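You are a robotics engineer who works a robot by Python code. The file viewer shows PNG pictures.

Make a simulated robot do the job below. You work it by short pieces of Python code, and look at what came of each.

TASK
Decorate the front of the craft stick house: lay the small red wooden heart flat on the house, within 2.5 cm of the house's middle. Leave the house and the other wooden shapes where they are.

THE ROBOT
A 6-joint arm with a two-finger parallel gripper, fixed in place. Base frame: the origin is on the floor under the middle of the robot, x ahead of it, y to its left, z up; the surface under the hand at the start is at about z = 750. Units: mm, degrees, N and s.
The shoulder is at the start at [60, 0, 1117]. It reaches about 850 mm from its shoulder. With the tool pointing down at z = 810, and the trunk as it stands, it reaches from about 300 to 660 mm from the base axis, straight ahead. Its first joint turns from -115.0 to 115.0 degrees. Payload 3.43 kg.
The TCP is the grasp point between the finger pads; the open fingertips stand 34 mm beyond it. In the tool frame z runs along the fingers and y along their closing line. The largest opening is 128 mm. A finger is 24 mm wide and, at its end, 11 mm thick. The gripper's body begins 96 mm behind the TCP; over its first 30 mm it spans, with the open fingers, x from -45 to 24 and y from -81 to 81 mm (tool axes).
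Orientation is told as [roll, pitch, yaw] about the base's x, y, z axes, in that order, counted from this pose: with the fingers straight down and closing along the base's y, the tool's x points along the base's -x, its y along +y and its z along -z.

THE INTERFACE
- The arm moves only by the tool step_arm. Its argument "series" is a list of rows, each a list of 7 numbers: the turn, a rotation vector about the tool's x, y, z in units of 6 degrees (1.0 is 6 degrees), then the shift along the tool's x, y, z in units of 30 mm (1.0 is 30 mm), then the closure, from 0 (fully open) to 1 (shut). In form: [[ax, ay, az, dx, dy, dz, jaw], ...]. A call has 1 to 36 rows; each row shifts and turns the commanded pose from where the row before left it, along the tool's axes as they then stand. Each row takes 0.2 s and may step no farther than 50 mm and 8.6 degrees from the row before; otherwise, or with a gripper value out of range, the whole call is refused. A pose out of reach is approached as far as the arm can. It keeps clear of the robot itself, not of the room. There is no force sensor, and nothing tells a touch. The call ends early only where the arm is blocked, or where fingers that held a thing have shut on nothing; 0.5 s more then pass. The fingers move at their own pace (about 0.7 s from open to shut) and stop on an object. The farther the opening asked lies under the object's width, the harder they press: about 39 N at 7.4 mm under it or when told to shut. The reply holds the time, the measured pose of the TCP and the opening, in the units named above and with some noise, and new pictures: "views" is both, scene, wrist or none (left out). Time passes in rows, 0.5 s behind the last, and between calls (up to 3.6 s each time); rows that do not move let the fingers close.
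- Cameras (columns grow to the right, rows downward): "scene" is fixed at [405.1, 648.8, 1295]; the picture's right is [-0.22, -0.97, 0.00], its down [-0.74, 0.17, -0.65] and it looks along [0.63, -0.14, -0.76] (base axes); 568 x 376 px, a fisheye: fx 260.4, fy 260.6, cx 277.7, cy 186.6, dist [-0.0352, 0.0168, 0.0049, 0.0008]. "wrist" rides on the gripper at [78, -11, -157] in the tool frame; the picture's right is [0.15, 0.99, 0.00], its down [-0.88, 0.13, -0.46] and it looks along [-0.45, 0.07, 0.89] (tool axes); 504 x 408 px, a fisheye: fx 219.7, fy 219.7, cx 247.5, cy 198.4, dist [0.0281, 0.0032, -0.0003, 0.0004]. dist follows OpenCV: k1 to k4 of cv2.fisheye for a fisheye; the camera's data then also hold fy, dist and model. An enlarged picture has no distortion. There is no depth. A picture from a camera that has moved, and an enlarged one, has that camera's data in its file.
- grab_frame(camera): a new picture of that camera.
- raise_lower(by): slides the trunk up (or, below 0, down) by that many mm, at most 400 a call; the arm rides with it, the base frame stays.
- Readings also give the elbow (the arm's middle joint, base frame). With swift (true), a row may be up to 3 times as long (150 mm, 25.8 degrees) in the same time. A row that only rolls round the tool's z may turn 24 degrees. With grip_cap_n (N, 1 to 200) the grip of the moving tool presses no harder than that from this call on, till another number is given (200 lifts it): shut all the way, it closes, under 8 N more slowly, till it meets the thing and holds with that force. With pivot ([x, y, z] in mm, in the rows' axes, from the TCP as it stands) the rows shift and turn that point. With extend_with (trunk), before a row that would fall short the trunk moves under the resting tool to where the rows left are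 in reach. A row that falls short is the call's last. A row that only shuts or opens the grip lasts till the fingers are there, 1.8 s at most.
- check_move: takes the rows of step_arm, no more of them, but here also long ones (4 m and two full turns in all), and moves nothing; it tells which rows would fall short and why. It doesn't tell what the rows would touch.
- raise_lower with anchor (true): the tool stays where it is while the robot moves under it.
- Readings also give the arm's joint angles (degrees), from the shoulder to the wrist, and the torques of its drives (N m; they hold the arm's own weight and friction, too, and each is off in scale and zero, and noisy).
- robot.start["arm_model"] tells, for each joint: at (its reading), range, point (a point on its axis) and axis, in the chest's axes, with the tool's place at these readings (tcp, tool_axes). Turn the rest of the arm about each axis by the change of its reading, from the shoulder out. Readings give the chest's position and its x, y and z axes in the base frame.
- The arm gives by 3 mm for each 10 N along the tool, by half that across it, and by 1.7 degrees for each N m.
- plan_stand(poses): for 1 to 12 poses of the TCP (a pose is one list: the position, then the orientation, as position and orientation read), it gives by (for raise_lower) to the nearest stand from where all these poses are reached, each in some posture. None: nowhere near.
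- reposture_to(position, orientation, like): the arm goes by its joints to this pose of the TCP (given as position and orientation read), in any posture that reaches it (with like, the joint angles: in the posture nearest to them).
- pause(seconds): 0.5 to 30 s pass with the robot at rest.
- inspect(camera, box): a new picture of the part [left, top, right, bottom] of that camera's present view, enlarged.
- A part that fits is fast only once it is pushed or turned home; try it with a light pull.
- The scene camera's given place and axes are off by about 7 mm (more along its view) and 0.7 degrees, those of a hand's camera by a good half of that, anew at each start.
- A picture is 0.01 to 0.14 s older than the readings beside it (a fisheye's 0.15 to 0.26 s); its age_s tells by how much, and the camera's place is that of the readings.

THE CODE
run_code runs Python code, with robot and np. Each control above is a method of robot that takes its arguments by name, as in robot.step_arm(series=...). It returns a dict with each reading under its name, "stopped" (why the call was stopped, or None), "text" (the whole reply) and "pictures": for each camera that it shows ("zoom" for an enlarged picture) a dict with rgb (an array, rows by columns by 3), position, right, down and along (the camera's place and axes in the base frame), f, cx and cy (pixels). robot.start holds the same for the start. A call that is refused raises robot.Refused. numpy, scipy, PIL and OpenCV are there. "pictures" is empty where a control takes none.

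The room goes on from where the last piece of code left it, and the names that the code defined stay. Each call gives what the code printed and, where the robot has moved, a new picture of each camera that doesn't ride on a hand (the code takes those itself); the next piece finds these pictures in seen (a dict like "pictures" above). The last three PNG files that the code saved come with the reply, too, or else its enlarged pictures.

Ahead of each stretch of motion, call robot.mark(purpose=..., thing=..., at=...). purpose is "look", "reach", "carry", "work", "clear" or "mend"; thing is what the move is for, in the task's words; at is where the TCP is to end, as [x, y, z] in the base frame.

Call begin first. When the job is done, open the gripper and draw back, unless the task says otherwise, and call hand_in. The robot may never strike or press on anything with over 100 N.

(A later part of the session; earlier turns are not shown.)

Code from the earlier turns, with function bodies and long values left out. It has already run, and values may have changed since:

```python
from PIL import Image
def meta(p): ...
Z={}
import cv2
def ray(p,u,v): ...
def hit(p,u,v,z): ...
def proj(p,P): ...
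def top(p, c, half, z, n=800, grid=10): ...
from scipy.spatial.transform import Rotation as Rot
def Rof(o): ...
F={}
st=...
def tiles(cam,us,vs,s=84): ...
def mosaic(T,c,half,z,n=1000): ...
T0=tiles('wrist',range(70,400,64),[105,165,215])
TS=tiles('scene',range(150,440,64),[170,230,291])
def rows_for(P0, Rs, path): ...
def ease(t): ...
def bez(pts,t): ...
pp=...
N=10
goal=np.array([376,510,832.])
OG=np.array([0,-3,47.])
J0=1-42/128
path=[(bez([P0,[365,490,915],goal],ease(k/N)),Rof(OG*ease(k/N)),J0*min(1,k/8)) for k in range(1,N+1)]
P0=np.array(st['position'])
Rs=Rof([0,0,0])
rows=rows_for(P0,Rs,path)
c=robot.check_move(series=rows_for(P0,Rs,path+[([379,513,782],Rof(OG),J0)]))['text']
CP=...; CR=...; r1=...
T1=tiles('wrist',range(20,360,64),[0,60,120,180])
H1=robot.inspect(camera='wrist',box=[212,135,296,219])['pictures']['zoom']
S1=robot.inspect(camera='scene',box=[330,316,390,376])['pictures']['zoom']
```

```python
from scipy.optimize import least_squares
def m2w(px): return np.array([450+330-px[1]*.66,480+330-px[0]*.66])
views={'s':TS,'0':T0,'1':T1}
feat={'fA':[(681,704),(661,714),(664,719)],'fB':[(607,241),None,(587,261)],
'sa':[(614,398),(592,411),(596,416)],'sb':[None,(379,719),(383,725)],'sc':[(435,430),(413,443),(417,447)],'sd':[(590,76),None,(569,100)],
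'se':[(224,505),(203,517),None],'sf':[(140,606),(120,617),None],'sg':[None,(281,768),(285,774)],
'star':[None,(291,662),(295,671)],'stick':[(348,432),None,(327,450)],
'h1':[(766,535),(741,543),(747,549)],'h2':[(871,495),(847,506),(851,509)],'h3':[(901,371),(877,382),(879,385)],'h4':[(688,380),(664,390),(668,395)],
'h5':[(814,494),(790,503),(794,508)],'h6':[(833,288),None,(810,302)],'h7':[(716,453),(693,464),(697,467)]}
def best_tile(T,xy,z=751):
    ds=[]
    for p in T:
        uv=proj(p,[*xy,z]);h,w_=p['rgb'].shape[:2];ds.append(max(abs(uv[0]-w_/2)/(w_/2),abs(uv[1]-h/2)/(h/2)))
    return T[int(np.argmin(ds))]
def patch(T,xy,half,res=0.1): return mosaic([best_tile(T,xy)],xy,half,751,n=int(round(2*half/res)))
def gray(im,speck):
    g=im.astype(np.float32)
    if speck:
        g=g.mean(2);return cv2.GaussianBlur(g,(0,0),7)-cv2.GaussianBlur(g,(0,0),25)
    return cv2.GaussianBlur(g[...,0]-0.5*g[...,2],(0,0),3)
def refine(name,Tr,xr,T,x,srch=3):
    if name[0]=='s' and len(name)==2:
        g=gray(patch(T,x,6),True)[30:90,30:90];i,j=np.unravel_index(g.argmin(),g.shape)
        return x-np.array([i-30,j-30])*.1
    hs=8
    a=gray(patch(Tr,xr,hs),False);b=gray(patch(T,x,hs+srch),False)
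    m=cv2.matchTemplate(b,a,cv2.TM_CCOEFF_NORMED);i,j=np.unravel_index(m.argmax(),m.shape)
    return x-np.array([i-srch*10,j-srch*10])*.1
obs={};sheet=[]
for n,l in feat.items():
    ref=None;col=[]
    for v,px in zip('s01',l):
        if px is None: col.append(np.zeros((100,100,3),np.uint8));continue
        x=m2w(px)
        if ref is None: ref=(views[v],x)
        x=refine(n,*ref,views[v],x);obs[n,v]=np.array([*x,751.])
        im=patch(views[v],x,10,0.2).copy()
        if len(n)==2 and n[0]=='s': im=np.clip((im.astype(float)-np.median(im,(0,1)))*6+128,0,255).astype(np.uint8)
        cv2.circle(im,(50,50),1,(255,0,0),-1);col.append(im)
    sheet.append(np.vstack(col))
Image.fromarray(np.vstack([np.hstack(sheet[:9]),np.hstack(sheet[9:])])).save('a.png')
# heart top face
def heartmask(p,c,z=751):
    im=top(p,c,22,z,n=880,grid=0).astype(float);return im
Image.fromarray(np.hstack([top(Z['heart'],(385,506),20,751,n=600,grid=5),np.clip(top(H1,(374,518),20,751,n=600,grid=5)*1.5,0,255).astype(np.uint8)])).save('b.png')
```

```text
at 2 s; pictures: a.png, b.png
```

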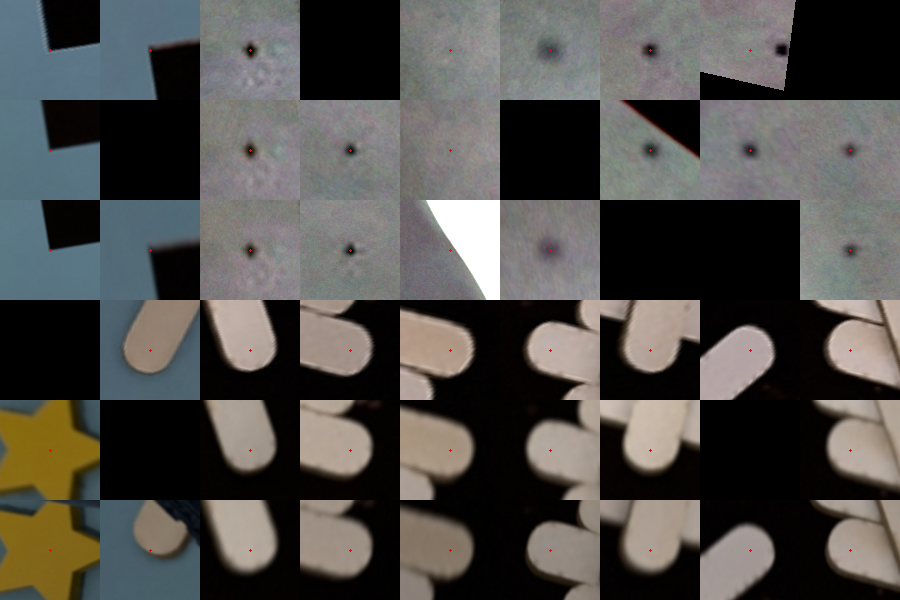

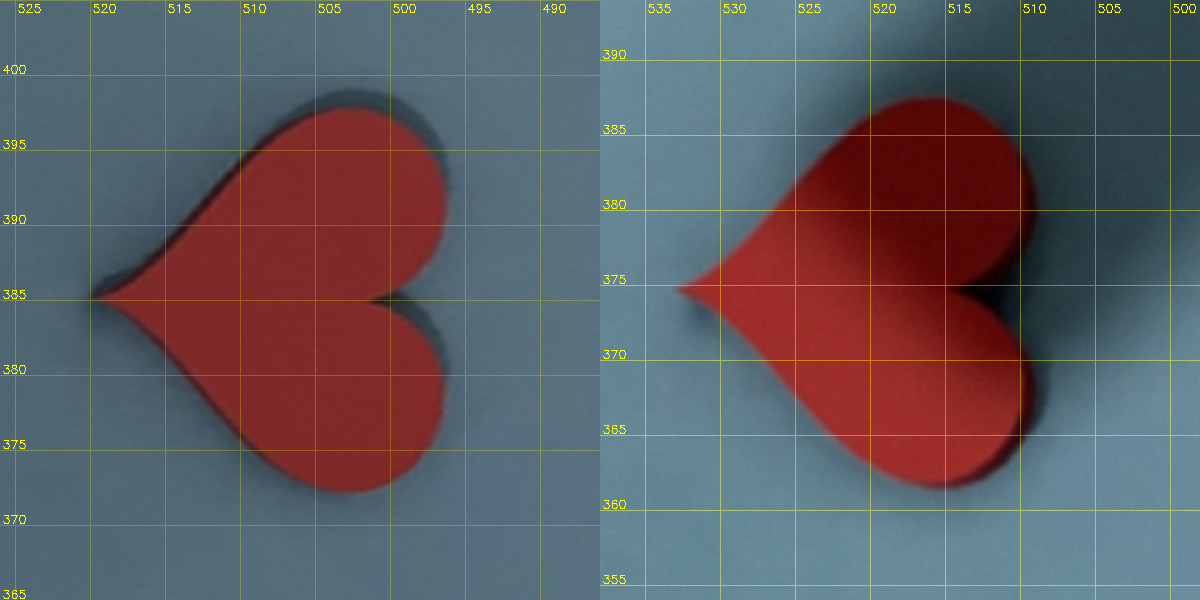

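```python
for k in list(obs):
    if k[0] in('sc','stick'): del obs[k]
x=refine('sf',None,None,TS,obs['sf','s'][:2]+[0,-6.2]);obs['sf','s']=np.array([*x,751.])
def t2w(c,half,n,px): return np.array([c[0]+half-px[1]*2*half/n,c[1]+half-px[0]*2*half/n,751.])
obs['tip','s']=t2w((385,506),20,600,(97,299));obs['notch','s']=t2w((385,506),20,600,(368,300))
obs['tip','1']=t2w((374,518),20,600,(74,289));obs['notch','1']=t2w((374,518),20,600,(347,290))
cams={'s':TS[0],'0':T0[0],'1':T1[0]};reads={'0':st,'1':r1}
def Mc(p):
    M=np.array([p['right'],p['down'],p['along']]).T;u,_,vt=np.linalg.svd(M);return u@vt
for v in '01':
    R=Rof(reads[v]['orientation']);print(R.T@(cams[v]['position']-reads[v]['position']),Rot.from_matrix(R.T@Mc(cams[v])).as_rotvec(degrees=True))
fobs=[('0','0',ray(F['fl'][0],336,144),1,-1),('0','0',ray(F['fl'][0],335,293),-1,-1),('0','0',ray(F['fr'][0],134,135),1,1),('0','0',ray(F['fr'][0],90,264),-1,1),
('1','1',ray(H1,110.8,202.8),1,-1),('1','1',ray(H1,386.2,243.2),1,1),('s','1',ray(S1,186.8,385.2),-1,1)]
def solve(verbose=True):
    wv=[v for v in cams if v!='s']
    tc=np.mean([Rof(reads[v]['orientation']).T@(cams[v]['position']-reads[v]['position']) for v in wv],0)
    Rc=Rot.from_matrix([Rof(reads[v]['orientation']).T@Mc(cams[v]) for v in wv]).mean().as_matrix()
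    names=sorted({k[0] for k in obs})
    x0=np.r_[np.zeros(12+6*len(wv)),0.5,11.7,34,750,np.concatenate([np.mean([obs[k] for k in obs if k[0]==n],0) for n in names])]
    o=12+6*len(wv)
    rv=lambda a:Rot.from_rotvec(a,degrees=True).as_matrix()
    def unpack(x):
        C={'s':(cams['s']['position']+x[0:3],rv(x[3:6])@Mc(cams['s']))};Tl={}
        for i,v in enumerate(wv):
            e=x[12+6*i:18+6*i];Rt=Mc(cams[v])@Rc.T;Pt=cams[v]['position']-Rt@tc+e[:3];Rt=rv(e[3:])@Rt
            Tl[v]=(Pt,Rt);C[v]=(Pt+Rt@(tc+x[6:9]),Rt@rv(x[9:12])@Rc)
        return C,Tl,dict(zip(names,x[o+4:].reshape(-1,3)))
    def ang(C,v,d,X):
        dc=Mc(cams[v]).T@d;dc/=np.linalg.norm(dc);q=C[v][1].T@(X-C[v][0]);L=np.linalg.norm(q)
        return q-dc*L
    def res(x,show=False):
        C,Tl,X=unpack(x)
        r=[x[0:3]/7,x[3:6]/.7,x[6:9]/3.5,x[9:12]/.4]
        for i in range(len(wv)): r+=[x[12+6*i:15+6*i]/.4,x[15+6*i:18+6*i]/.1]
        r.append([(x[o]-.5)/.7,(x[o+1]-11.8)/.5,(x[o+2]-34)/.5])
        for (n,v),p in obs.items():
            e=ang(C,v,p-cams[v]['position'],X[n]);r.append(e/(.3 if n[0] in 'hf' else .15))
            if show and np.linalg.norm(e)>.3: print(n,v,e)
        for n in names:
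            if len(n)==2 and n[0]=='s': r.append([(X[n][2]-x[o+3])/.05])
        for v,tv,d,sx,sy in fobs:
            Xf=Tl[tv][0]+Tl[tv][1]@np.array([sx*x[o+1],sy*(reads[tv]['opening']/2+x[o]),x[o+2]])
            e=ang(C,v,d,Xf);r.append(e/.25)
            if show: print('f',v,e)
        return np.concatenate(r)
    s=least_squares(res,x0,loss='soft_l1');x=s.x;sd=np.sqrt(np.diag(np.linalg.inv(s.jac.T@s.jac)))
    C,Tl,X=unpack(x)
    if verbose:
        res(x,True);print('cost',s.cost);print('scene',x[:6]);print('wrist',x[6:12],sd[6:12]);print('pose',x[12:o]);print('fing,table',x[o:o+4],sd[o:o+4])
        for i,n in enumerate(names): print(n,X[n],sd[o+4+3*i:o+7+3*i])
        for v in wv: print(v,Tl[v][0])
    return dict(x=x,C=C,Tl=Tl,X=X,tc=tc,Rc=Rc,tct=tc+x[6:9],Rct=rv(x[9:12])@Rc,zt=x[o+3])
B=solve()
```

```text
[  76.719  -10.838 -155.681] [-22.368 -19.132  80.066]
[  76.29   -13.467 -157.179] [-22.278 -19.21   79.778]
se 0 [-0.015  0.651 -0.113]
sf 0 [ 0.016 -1.898  0.126]
f 0 [-0.084  0.067 -0.013]
f 0 [-0.171 -0.107 -0.057]
f 0 [-0.123 -0.231  0.024]
f 0 [ 0.005  0.226 -0.005]
f 1 [0.389 0.165 0.054]
f 1 [-0.079 -0.122 -0.003]
f s [-0.051  0.174 -0.132]
cost 24.403842368700055
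scene [-7.81   6.449 -0.371  0.066  0.151  0.028]
wrist [ 2.821 -1.972  0.874  0.581 -0.195  0.18 ] [0.502 0.459 0.814 0.104 0.129 0.121]
pose [ 0.051 -0.056  0.036 -0.024 -0.074  0.022 -0.034  0.04  -0.034 -0.015
  0.056 -0.042]
fing,table [  0.58   11.625  33.981 751.078] [0.201 0.138 0.495 0.966]
fA [306.538 367.969 751.463] [0.524 0.461 1.154]
fB [611.247 417.168 751.298] [1.094 0.803 1.119]
h1 [417.56  314.596 755.27 ] [0.745 0.574 1.201]
h2 [443.987 244.835 753.359] [0.94  0.756 1.304]
h3 [525.312 225.344 753.387] [1.167 0.867 1.282]
h4 [519.359 364.859 753.378] [0.872 0.62  1.091]
h5 [444.279 283.379 754.941] [0.867 0.681 1.242]
h6 [578.957 271.507 755.298] [1.234 0.969 1.289]
h7 [471.45  346.385 753.272] [0.79  0.571 1.119]
notch [375.938 509.292 753.321] [0.435 0.452 0.886]
sa [507.011 412.784 751.076] [0.716 0.561 0.965]
sb [303.515 552.429 751.078] [0.458 0.565 0.967]
sd [719.575 429.133 751.081] [1.388 1.009 0.968]
se [437.173 668.209 751.067] [0.7   0.879 0.967]
sf [368.405 718.688 751.09 ] [0.752 0.996 0.968]
sg [272.156 616.32  751.078] [0.556 0.75  0.967]
star [340.395 607.503 753.509] [0.541 0.909 1.261]
tip [376.032 527.236 753.288] [0.441 0.48  0.881]
0 [287.926 356.018 948.885]
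1 [374.898 509.134 832.923]
at 2 s; pictures: none, as the robot has not moved
```

```python
def go(path,views='none',**kw):
    global CP,CR
    r=robot.step_arm(series=rows_for(CP,CR,path),views=views,**kw);print(r['text'],r['stopped'])
    CP,CR=np.array(path[-1][0],float),path[-1][1]
    return r
OG2=np.array([0,-3,48.2]);J1=1-32/128
a=CP.copy();d=np.array([3.3,3.7,-38])
N=4
r2=go([(bez([a,a+[3.3,3.7,-19],a+d],ease(k/N)),Rof(OG+(OG2-OG)*k/N),J0+(J1-J0)*min(1,k/2)) for k in range(1,N+1)])
T2=tiles('wrist',range(0,380,64),[0,60,120,180])
Image.fromarray(mosaic(T2,(450,480),330,751)).save('a.png')
H2=robot.inspect(camera='wrist',box=[212,135,296,219])['pictures']['zoom']
Image.fromarray(H2['rgb']).resize((1008,1008),Image.BICUBIC).save('b.png')
S2=robot.inspect(camera='scene',box=[330,316,390,376])['pictures']['zoom']
Image.fromarray(S2['rgb']).resize((1136,1136),Image.BICUBIC).save('c.png')
```

```text
t: 3.7
position: [377.0, 512.7, 792.4]
orientation: [0.0, -2.9, 48.2]
opening: 32.3
joint angles: [-58.4, 81.0, 0.0, 32.0, -0.6, 64.2, 10.5]
joint torques: [-0.35, -18.87, -0.46, -5.79, 0.03, -0.22, -0.03]
elbow: [215.1, 256.6, 1132.6]
joints allow a turn about the tool's z of: [160.0, -180.0]
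trunk travel left (down, up): [-797.0, 193.0]
chest position: [0.1, -0.6, 1117.0]
chest axes: [[1.0, 0.0, -0.0001], [0.0, 1.0, 0.0], [0.0001, 0.0, 1.0]] None
at 4 s; pictures: scene, a.png, b.png, c.png
```

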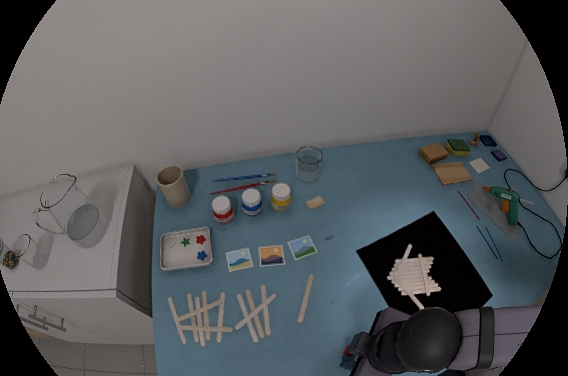

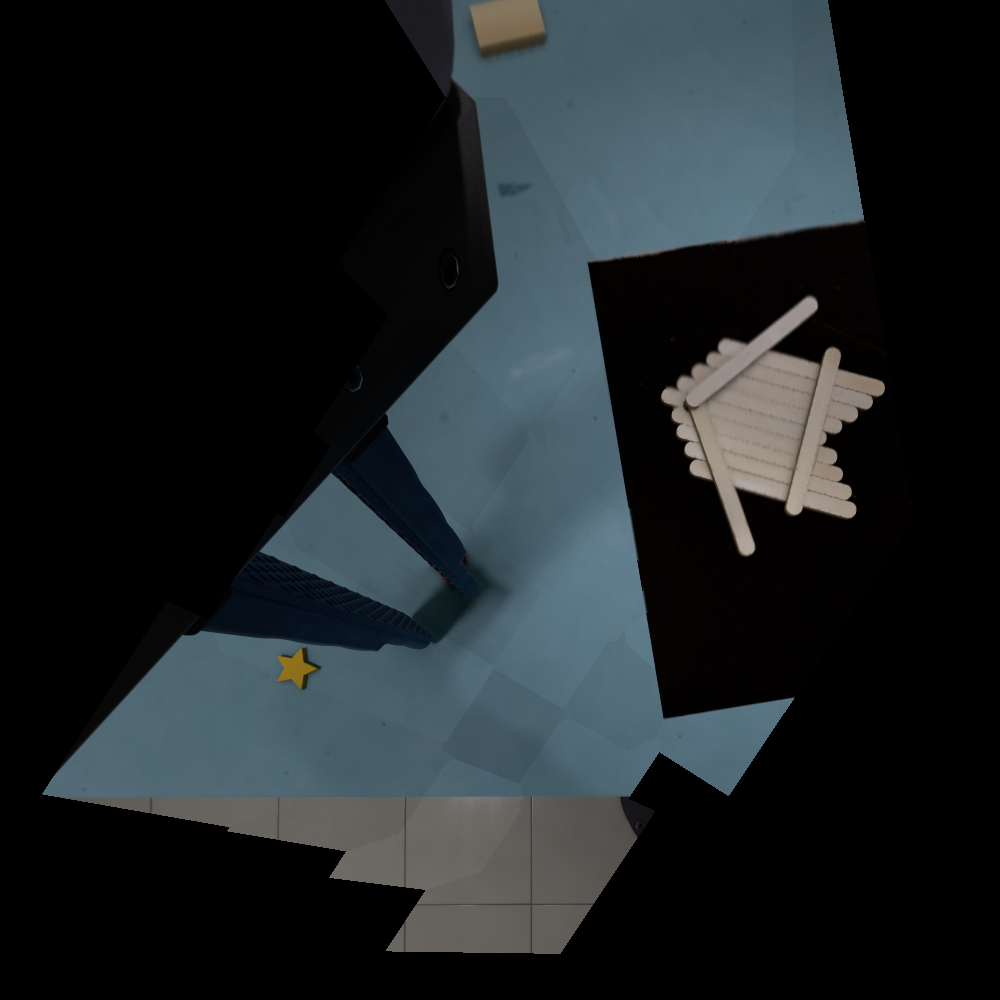

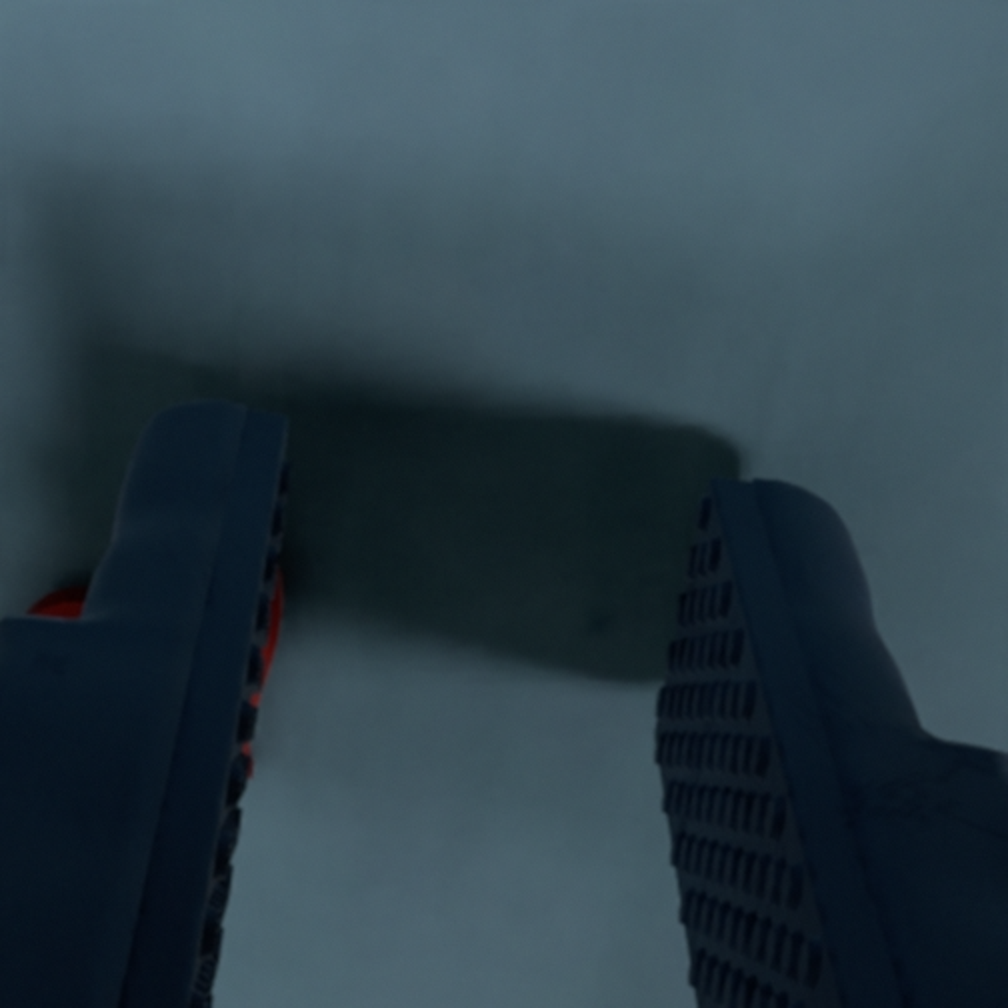

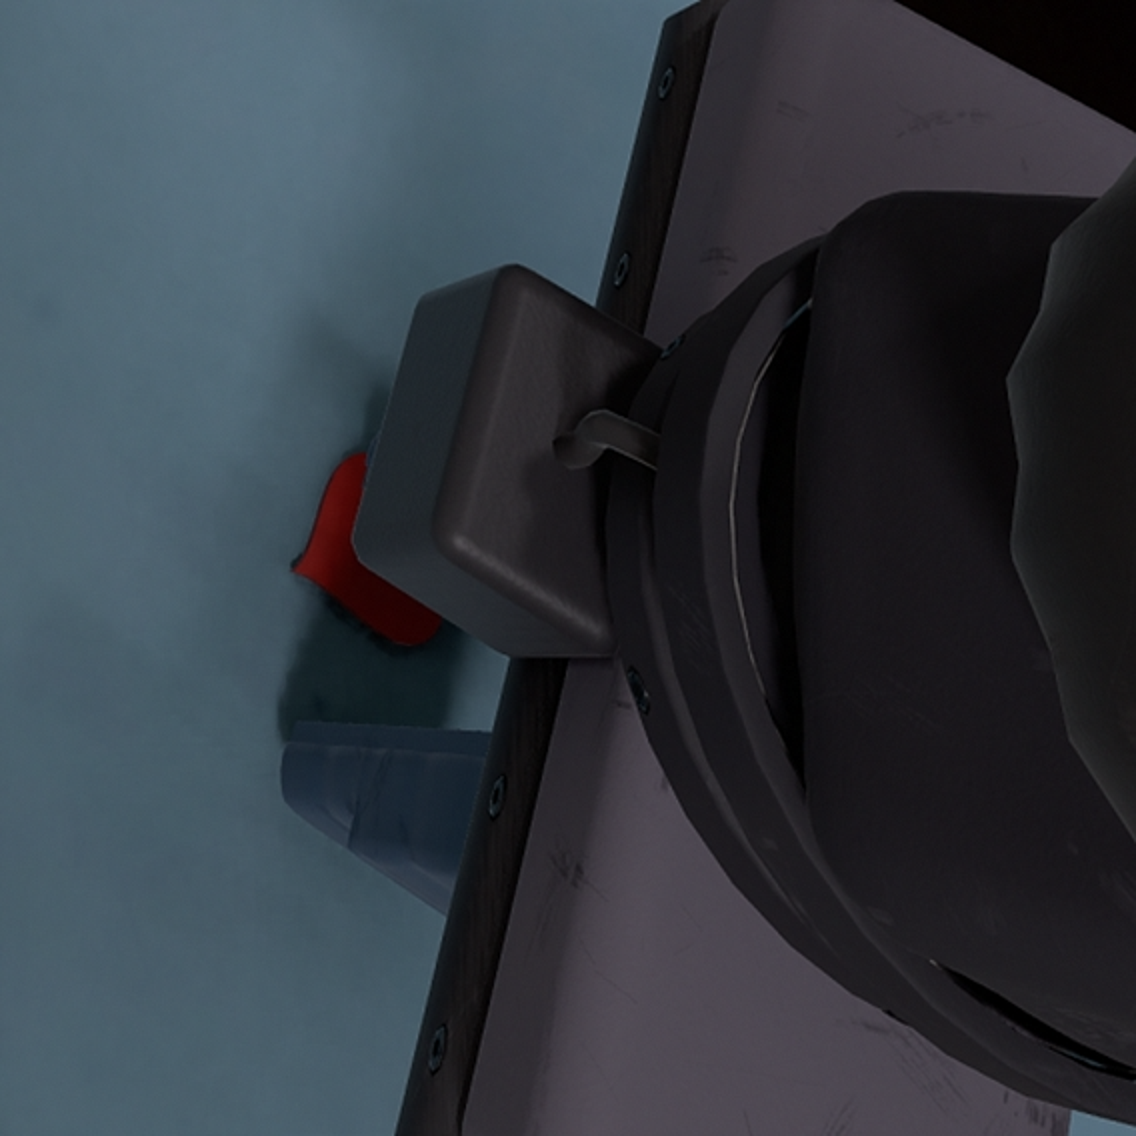

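```python
views['2']=T2;cams['2']=T2[0];reads['2']=r2
for k in list(obs):
    if k[0]=='sf': del obs[k]
f2={'fA':(664,718),'fB':(588,263),'sa':(596,418),'sb':(384,724),'sd':(570,104),'sg':(286,773),'star':(297,669),'h1':(747,549),'h2':(850,510),'h3':(878,387),'h4':(668,396),'h5':(794,509),'h6':(810,303),'h7':(697,468)}
for n,px in f2.items():
    x=refine(n,T1,obs[n,'1'][:2],T2,m2w(px));obs[n,'2']=np.array([*x,751.])
fobs+=[('2','2',ray(H2,143.8,208.5),1,-1),('2','2',ray(H2,355.8,238.8),1,1),('s','2',ray(S2,148.8,360.8),-1,1)]
B=solve()
def corr(p,C):
    q=dict(p);q['position']=C[0];q['right'],q['down'],q['along']=C[1].T;return q
S2b=robot.inspect(camera='scene',box=[330,316,390,376])['pictures']['zoom']
br=lambda im,g=1.8:np.clip(im*g,0,255).astype(np.uint8)
zh=B['X']['tip'][2]
Image.fromarray(np.hstack([br(top(corr(p,B['C']['s']),(388,508),30,zh,n=600,grid=5)) for p in (S1,S2,S2b)])).save('a.png')
Image.fromarray(br(top(corr(H2,B['C']['2']),(388,508),30,zh,n=900,grid=5),2.2)).save('b.png')
```

```text
f 0 [-0.16   0.098 -0.03 ]
f 0 [-0.236 -0.194 -0.082]
f 0 [-0.03  -0.21  -0.006]
f 0 [ 0.131  0.126 -0.043]
f 1 [0.356 0.189 0.055]
f 1 [-0.013 -0.096 -0.009]
f s [ 0.055  0.069 -0.077]
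f 2 [0.164 0.009 0.01 ]
f 2 [-0.108 -0.089  0.002]
f s [-0.174 -0.015  0.065]
cost 13.343271092174227
scene [-10.232   5.696  -0.483   0.197  -0.07    0.149]
wrist [ 2.938 -1.711  1.315  0.552 -0.19   0.162] [0.435 0.381 0.757 0.084 0.107 0.119]
pose [-0.09  -0.55  -0.004 -0.03  -0.029 -0.022  0.274  0.088 -0.536  0.022
  0.005 -0.078 -0.125  0.269  0.563 -0.013  0.012  0.074]
fing,table [  0.608  11.551  33.998 749.318] [0.156 0.127 0.495 0.992]
fA [306.581 367.945 749.606] [0.447 0.547 1.118]
fB [612.146 417.348 749.611] [1.053 0.715 1.074]
h1 [417.899 314.337 753.235] [0.66  0.66  1.148]
h2 [444.634 244.208 750.92 ] [0.838 0.847 1.163]
h3 [526.311 224.647 751.03 ] [1.064 0.926 1.144]
h4 [520.001 364.829 751.523] [0.819 0.609 1.07 ]
h5 [444.792 282.961 752.681] [0.785 0.773 1.163]
h6 [580.067 270.952 753.142] [1.142 0.936 1.136]
h7 [471.955 346.28  751.363] [0.721 0.597 1.089]
notch [375.922 509.604 752.34 ] [0.359 0.372 0.936]
sa [507.542 412.906 749.319] [0.661 0.518 0.991]
sb [303.494 553.16  749.318] [0.395 0.466 0.993]
sd [721.147 429.273 749.317] [1.334 0.916 0.994]
se [437.022 668.884 749.314] [0.605 0.783 0.993]
sg [272.007 617.327 749.32 ] [0.523 0.631 0.993]
star [340.495 608.319 751.927] [0.457 0.769 1.197]
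tip [375.997 527.556 752.339] [0.37  0.392 0.935]
0 [287.552 355.912 948.614]
1 [374.772 509.285 832.179]
2 [377.747 512.781 793.448]
at 4 s; pictures: a.png, b.png
```

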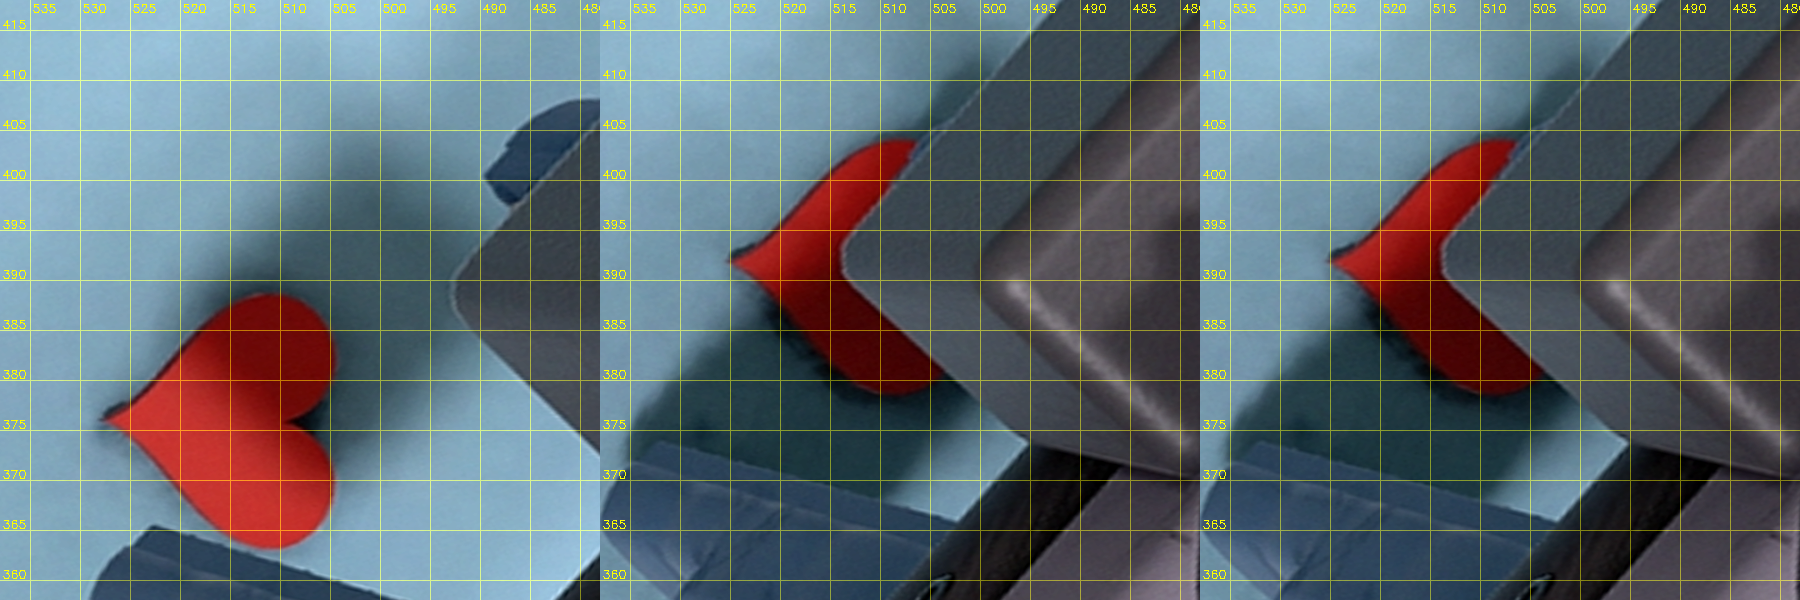

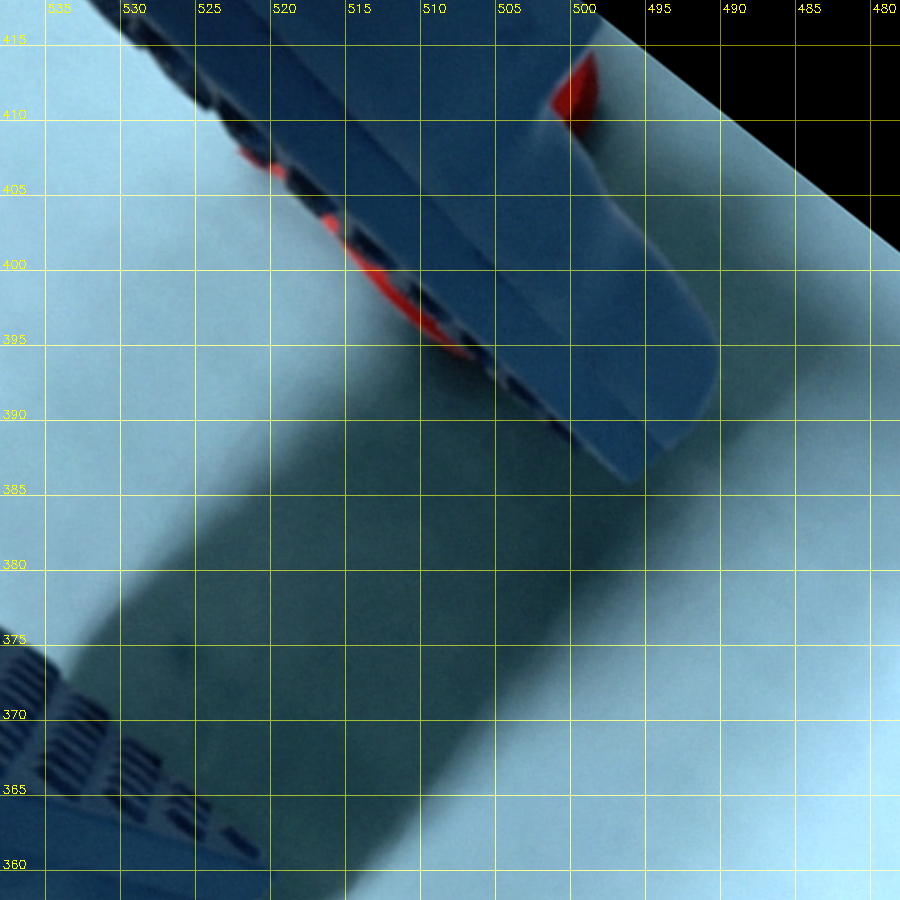

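```python
print(S2['age_s'],S2b['age_s'],H2['age_s'])
r2p=robot.pause(seconds=0.5);print(r2p['text'])
S3=robot.inspect(camera='scene',box=[315,306,385,376])['pictures']['zoom']
H3=robot.inspect(camera='wrist',box=[170,120,300,240])['pictures']['zoom']
Image.fromarray(np.hstack([br(top(corr(S3,B['C']['s']),(400,508),50,zh,n=800,grid=10)),br(top(corr(H3,B['C']['2']),(400,508),50,zh,n=800,grid=10))])).save('a.png')
```

```text
0.235 0.235 0.183
t: 4.2
position: [377.0, 512.9, 792.8]
orientation: [0.0, -2.9, 48.1]
opening: 32.3
joint angles: [-58.4, 80.9, 0.0, 32.1, -0.6, 64.1, 10.5]
joint torques: [-0.11, -19.23, -0.47, -5.58, 0.05, -0.12, -0.08]
elbow: [217.0, 254.6, 1130.0]
trunk travel left (down, up): [-797.0, 193.0]
chest position: [-0.0, -0.6, 1117.0]
chest axes: [[1.0, 0.0, 0.0], [0.0, 1.0, 0.0], [0.0, 0.0, 1.0]]
at 4 s; pictures: scene, a.png
```

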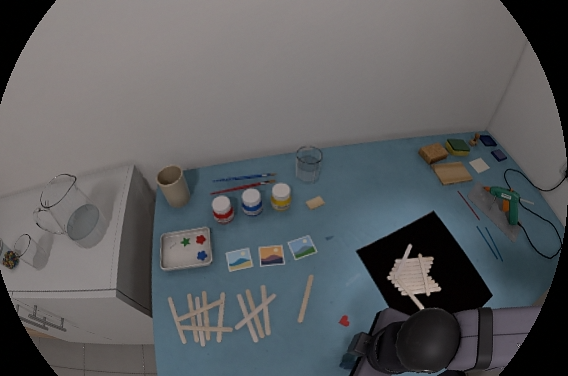

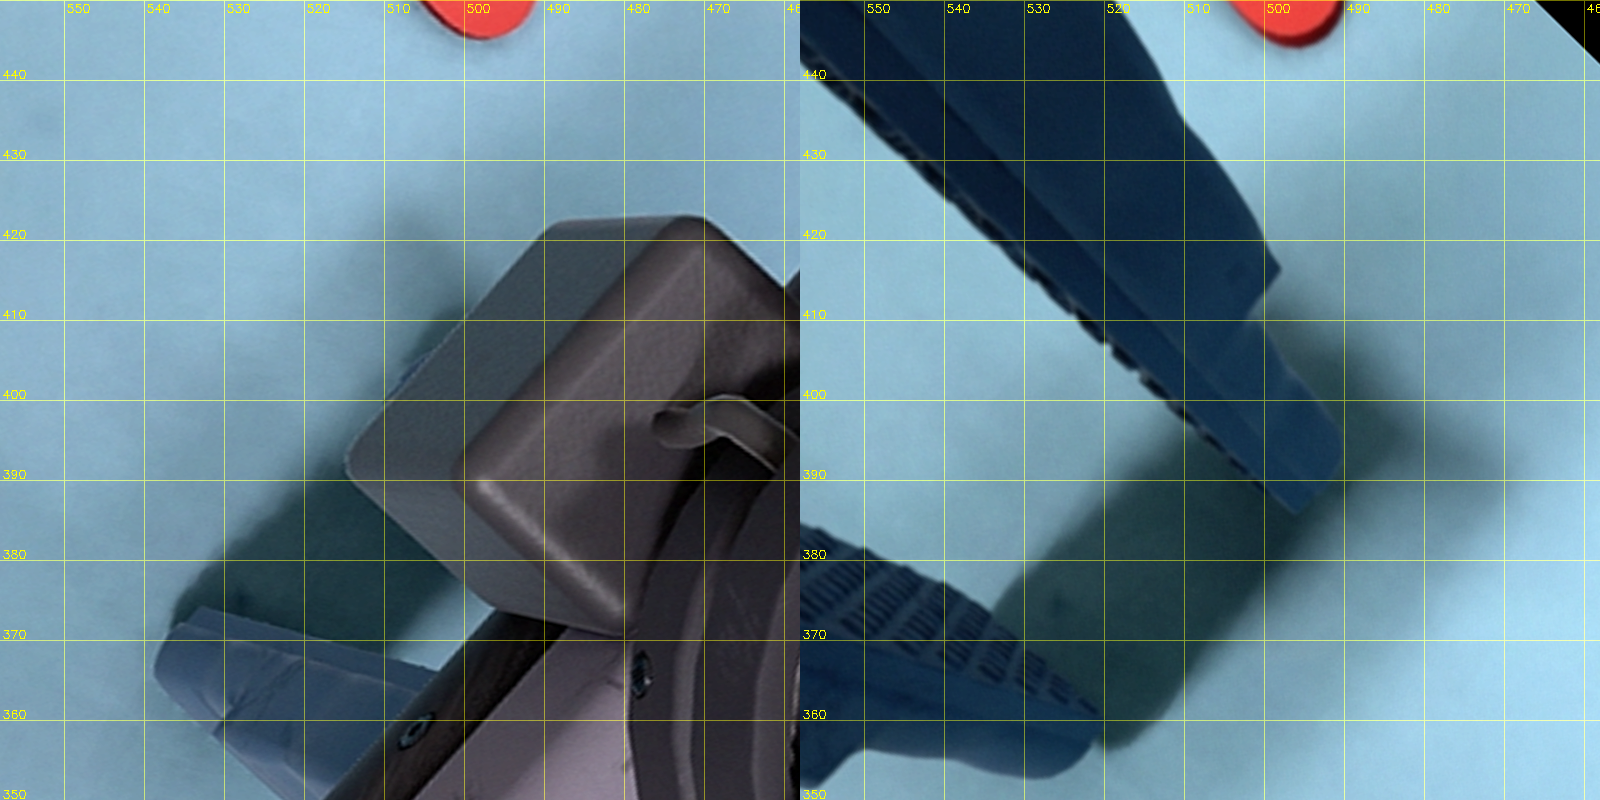

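```python
S3=robot.inspect(camera='scene',box=[314,291,374,351])['pictures']['zoom']
uv=proj(r1['pictures']['wrist']|{k:H3[k] for k in('position','right','down','along')},[458,502,752]);print(uv)
H3=robot.inspect(camera='wrist',box=[int(uv[0]-35),int(uv[1]-35),int(uv[0]+35),int(uv[1]+35)])['pictures']['zoom']
print(S3['age_s'],H3['age_s'])
Image.fromarray(np.hstack([br(top(corr(S3,B['C']['s']),(458,501),20,zh,n=800,grid=5),1.4),br(top(corr(H3,B['C']['2']),(458,501),20,zh,n=800,grid=5),1.4)])).save('a.png')
```

```text
[180.857 205.059]
0.246 0.161
at 4 s; pictures: a.png
```

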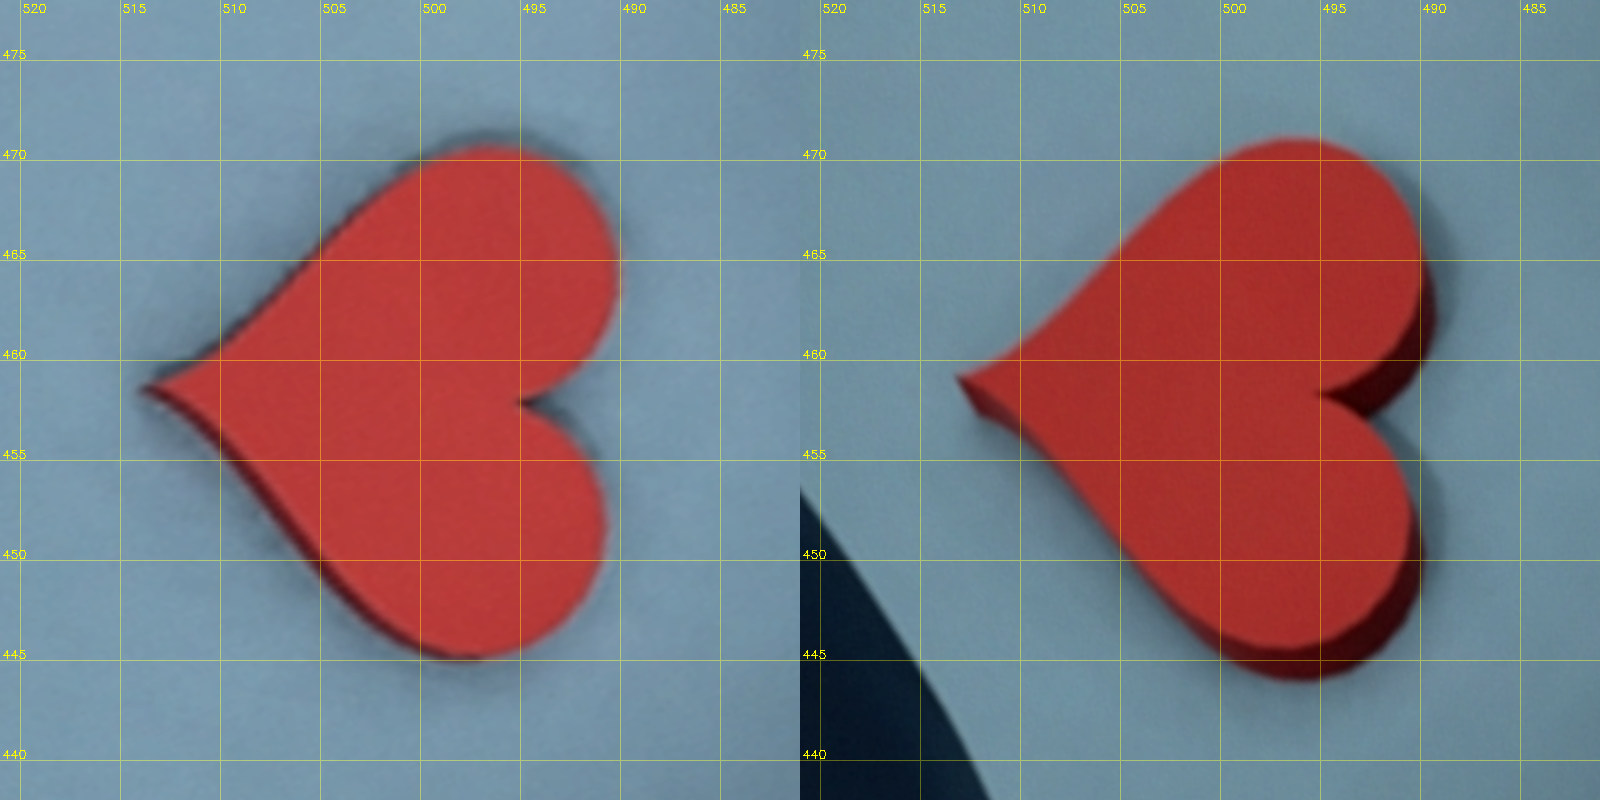

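```python
off=CP-B['Tl']['2'][0];print(off)
zt=B['zt']
def grasp_pose(cxy,yaw,lean,zs,xc=6.5):
    R=Rof([0,-lean,yaw]);p=np.array([*cxy,0.])-R@np.array([xc,0,33.])
    p[2]=zs-(R@np.array([11.8,0,34.]))[2]
    return p,R
def wd(p,R): return np.linalg.norm(p-251*R[:,2]-np.array([60,-.6,1117]))
for lean in(11,12,12.5,13,14):
    g,Rg=grasp_pose((458.2,496.6),87,lean,zt)
    a=CP.copy();e=g+off+[0,0,8];N=7;O=np.array([0,-lean,87.])
    pth=[(bez([a,a+[10,-5,14],e+[-8,-2,16],e],ease(k/N)),Rof(OG2+(O-OG2)*ease(k/N)),1-38/128) for k in range(1,N+1)]
    print(lean,g,wd(g,Rg),[round(wd(p-off,R)) for p,R,_ in pth],robot.check_move(series=rows_for(CP,CR,pth+[(g+off-[0,0,1],Rg,.7)]))['text'])
```

```text
[1.553 0.919 0.552]
11 [458.204 496.684 784.944] 604.9187308731844 [592, 590, 590, 593, 598, 601, 604] every row is in reach
12 [458.174 496.098 785.028] 601.2518929335513 [592, 589, 588, 590, 594, 598, 600] every row is in reach
12.5 [458.158 495.805 785.066] 599.4345768629468 [592, 588, 587, 589, 593, 596, 598] every row is in reach
13 [458.143 495.512 785.101] 597.6283068923816 [591, 588, 586, 588, 591, 594, 597] every row is in reach
14 [458.112 494.926 785.162] 594.0498438013717 [591, 587, 584, 585, 588, 591, 593] every row is in reach
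at 4 s; pictures: scene
```

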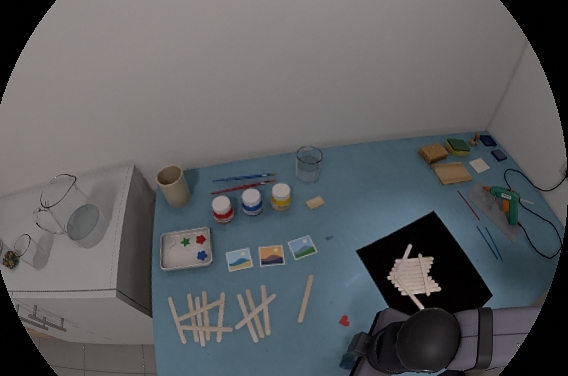

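```python
lean=13;O3=np.array([0,-lean,87.])
g,Rg=grasp_pose((458.2,496.6),87,lean,zt,xc=7.2)
a=CP.copy();e=g+off+[0,0,7];N=7;J2=1-36/128
pth=[(bez([a,a+[10,-5,14],e+[-8,-2,16],e],ease(k/N)),Rof(OG2+(O3-OG2)*ease(k/N)),J2) for k in range(1,N+1)]
robot.mark(purpose='reach',thing='small red wooden heart',at=[float(round(v)) for v in g])
r3=go(pth);print(g)
T3=tiles('wrist',range(0,420,64),[0,60,120,180])
Image.fromarray(mosaic(T3,(450,480),330,751)).save('a.png')
H4=robot.inspect(camera='wrist',box=[212,135,296,219])['pictures']['zoom']
Image.fromarray(br(H4['rgb'],1.5)).resize((1008,1008),Image.BICUBIC).save('b.png')
S4=robot.inspect(camera='scene',box=[314,291,374,351])['pictures']['zoom']
Image.fromarray(br(S4['rgb'],1.5)).resize((1136,1136),Image.BICUBIC).save('c.png')
```

```text
t: 6.1
position: [460.6, 496.8, 792.0]
orientation: [0.1, -13.3, 87.3]
opening: 36.4
joint angles: [-47.8, 83.2, 0.0, 28.9, 10.0, 58.0, -44.0]
joint torques: [-0.33, -19.39, -0.43, -5.81, 0.22, -0.35, -0.01]
elbow: [257.0, 220.6, 1115.8]
joints allow a turn about the tool's z of: [210.0, -130.0]
trunk travel left (down, up): [-797.0, 193.0]
chest position: [-0.0, -0.6, 1117.0]
chest axes: [[1.0, 0.0, 0.0], [0.0, 1.0, 0.0], [0.0, 0.0, 1.0]] None
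[458.179 496.193 785.101]
at 6 s; pictures: scene, a.png, b.png, c.png
```

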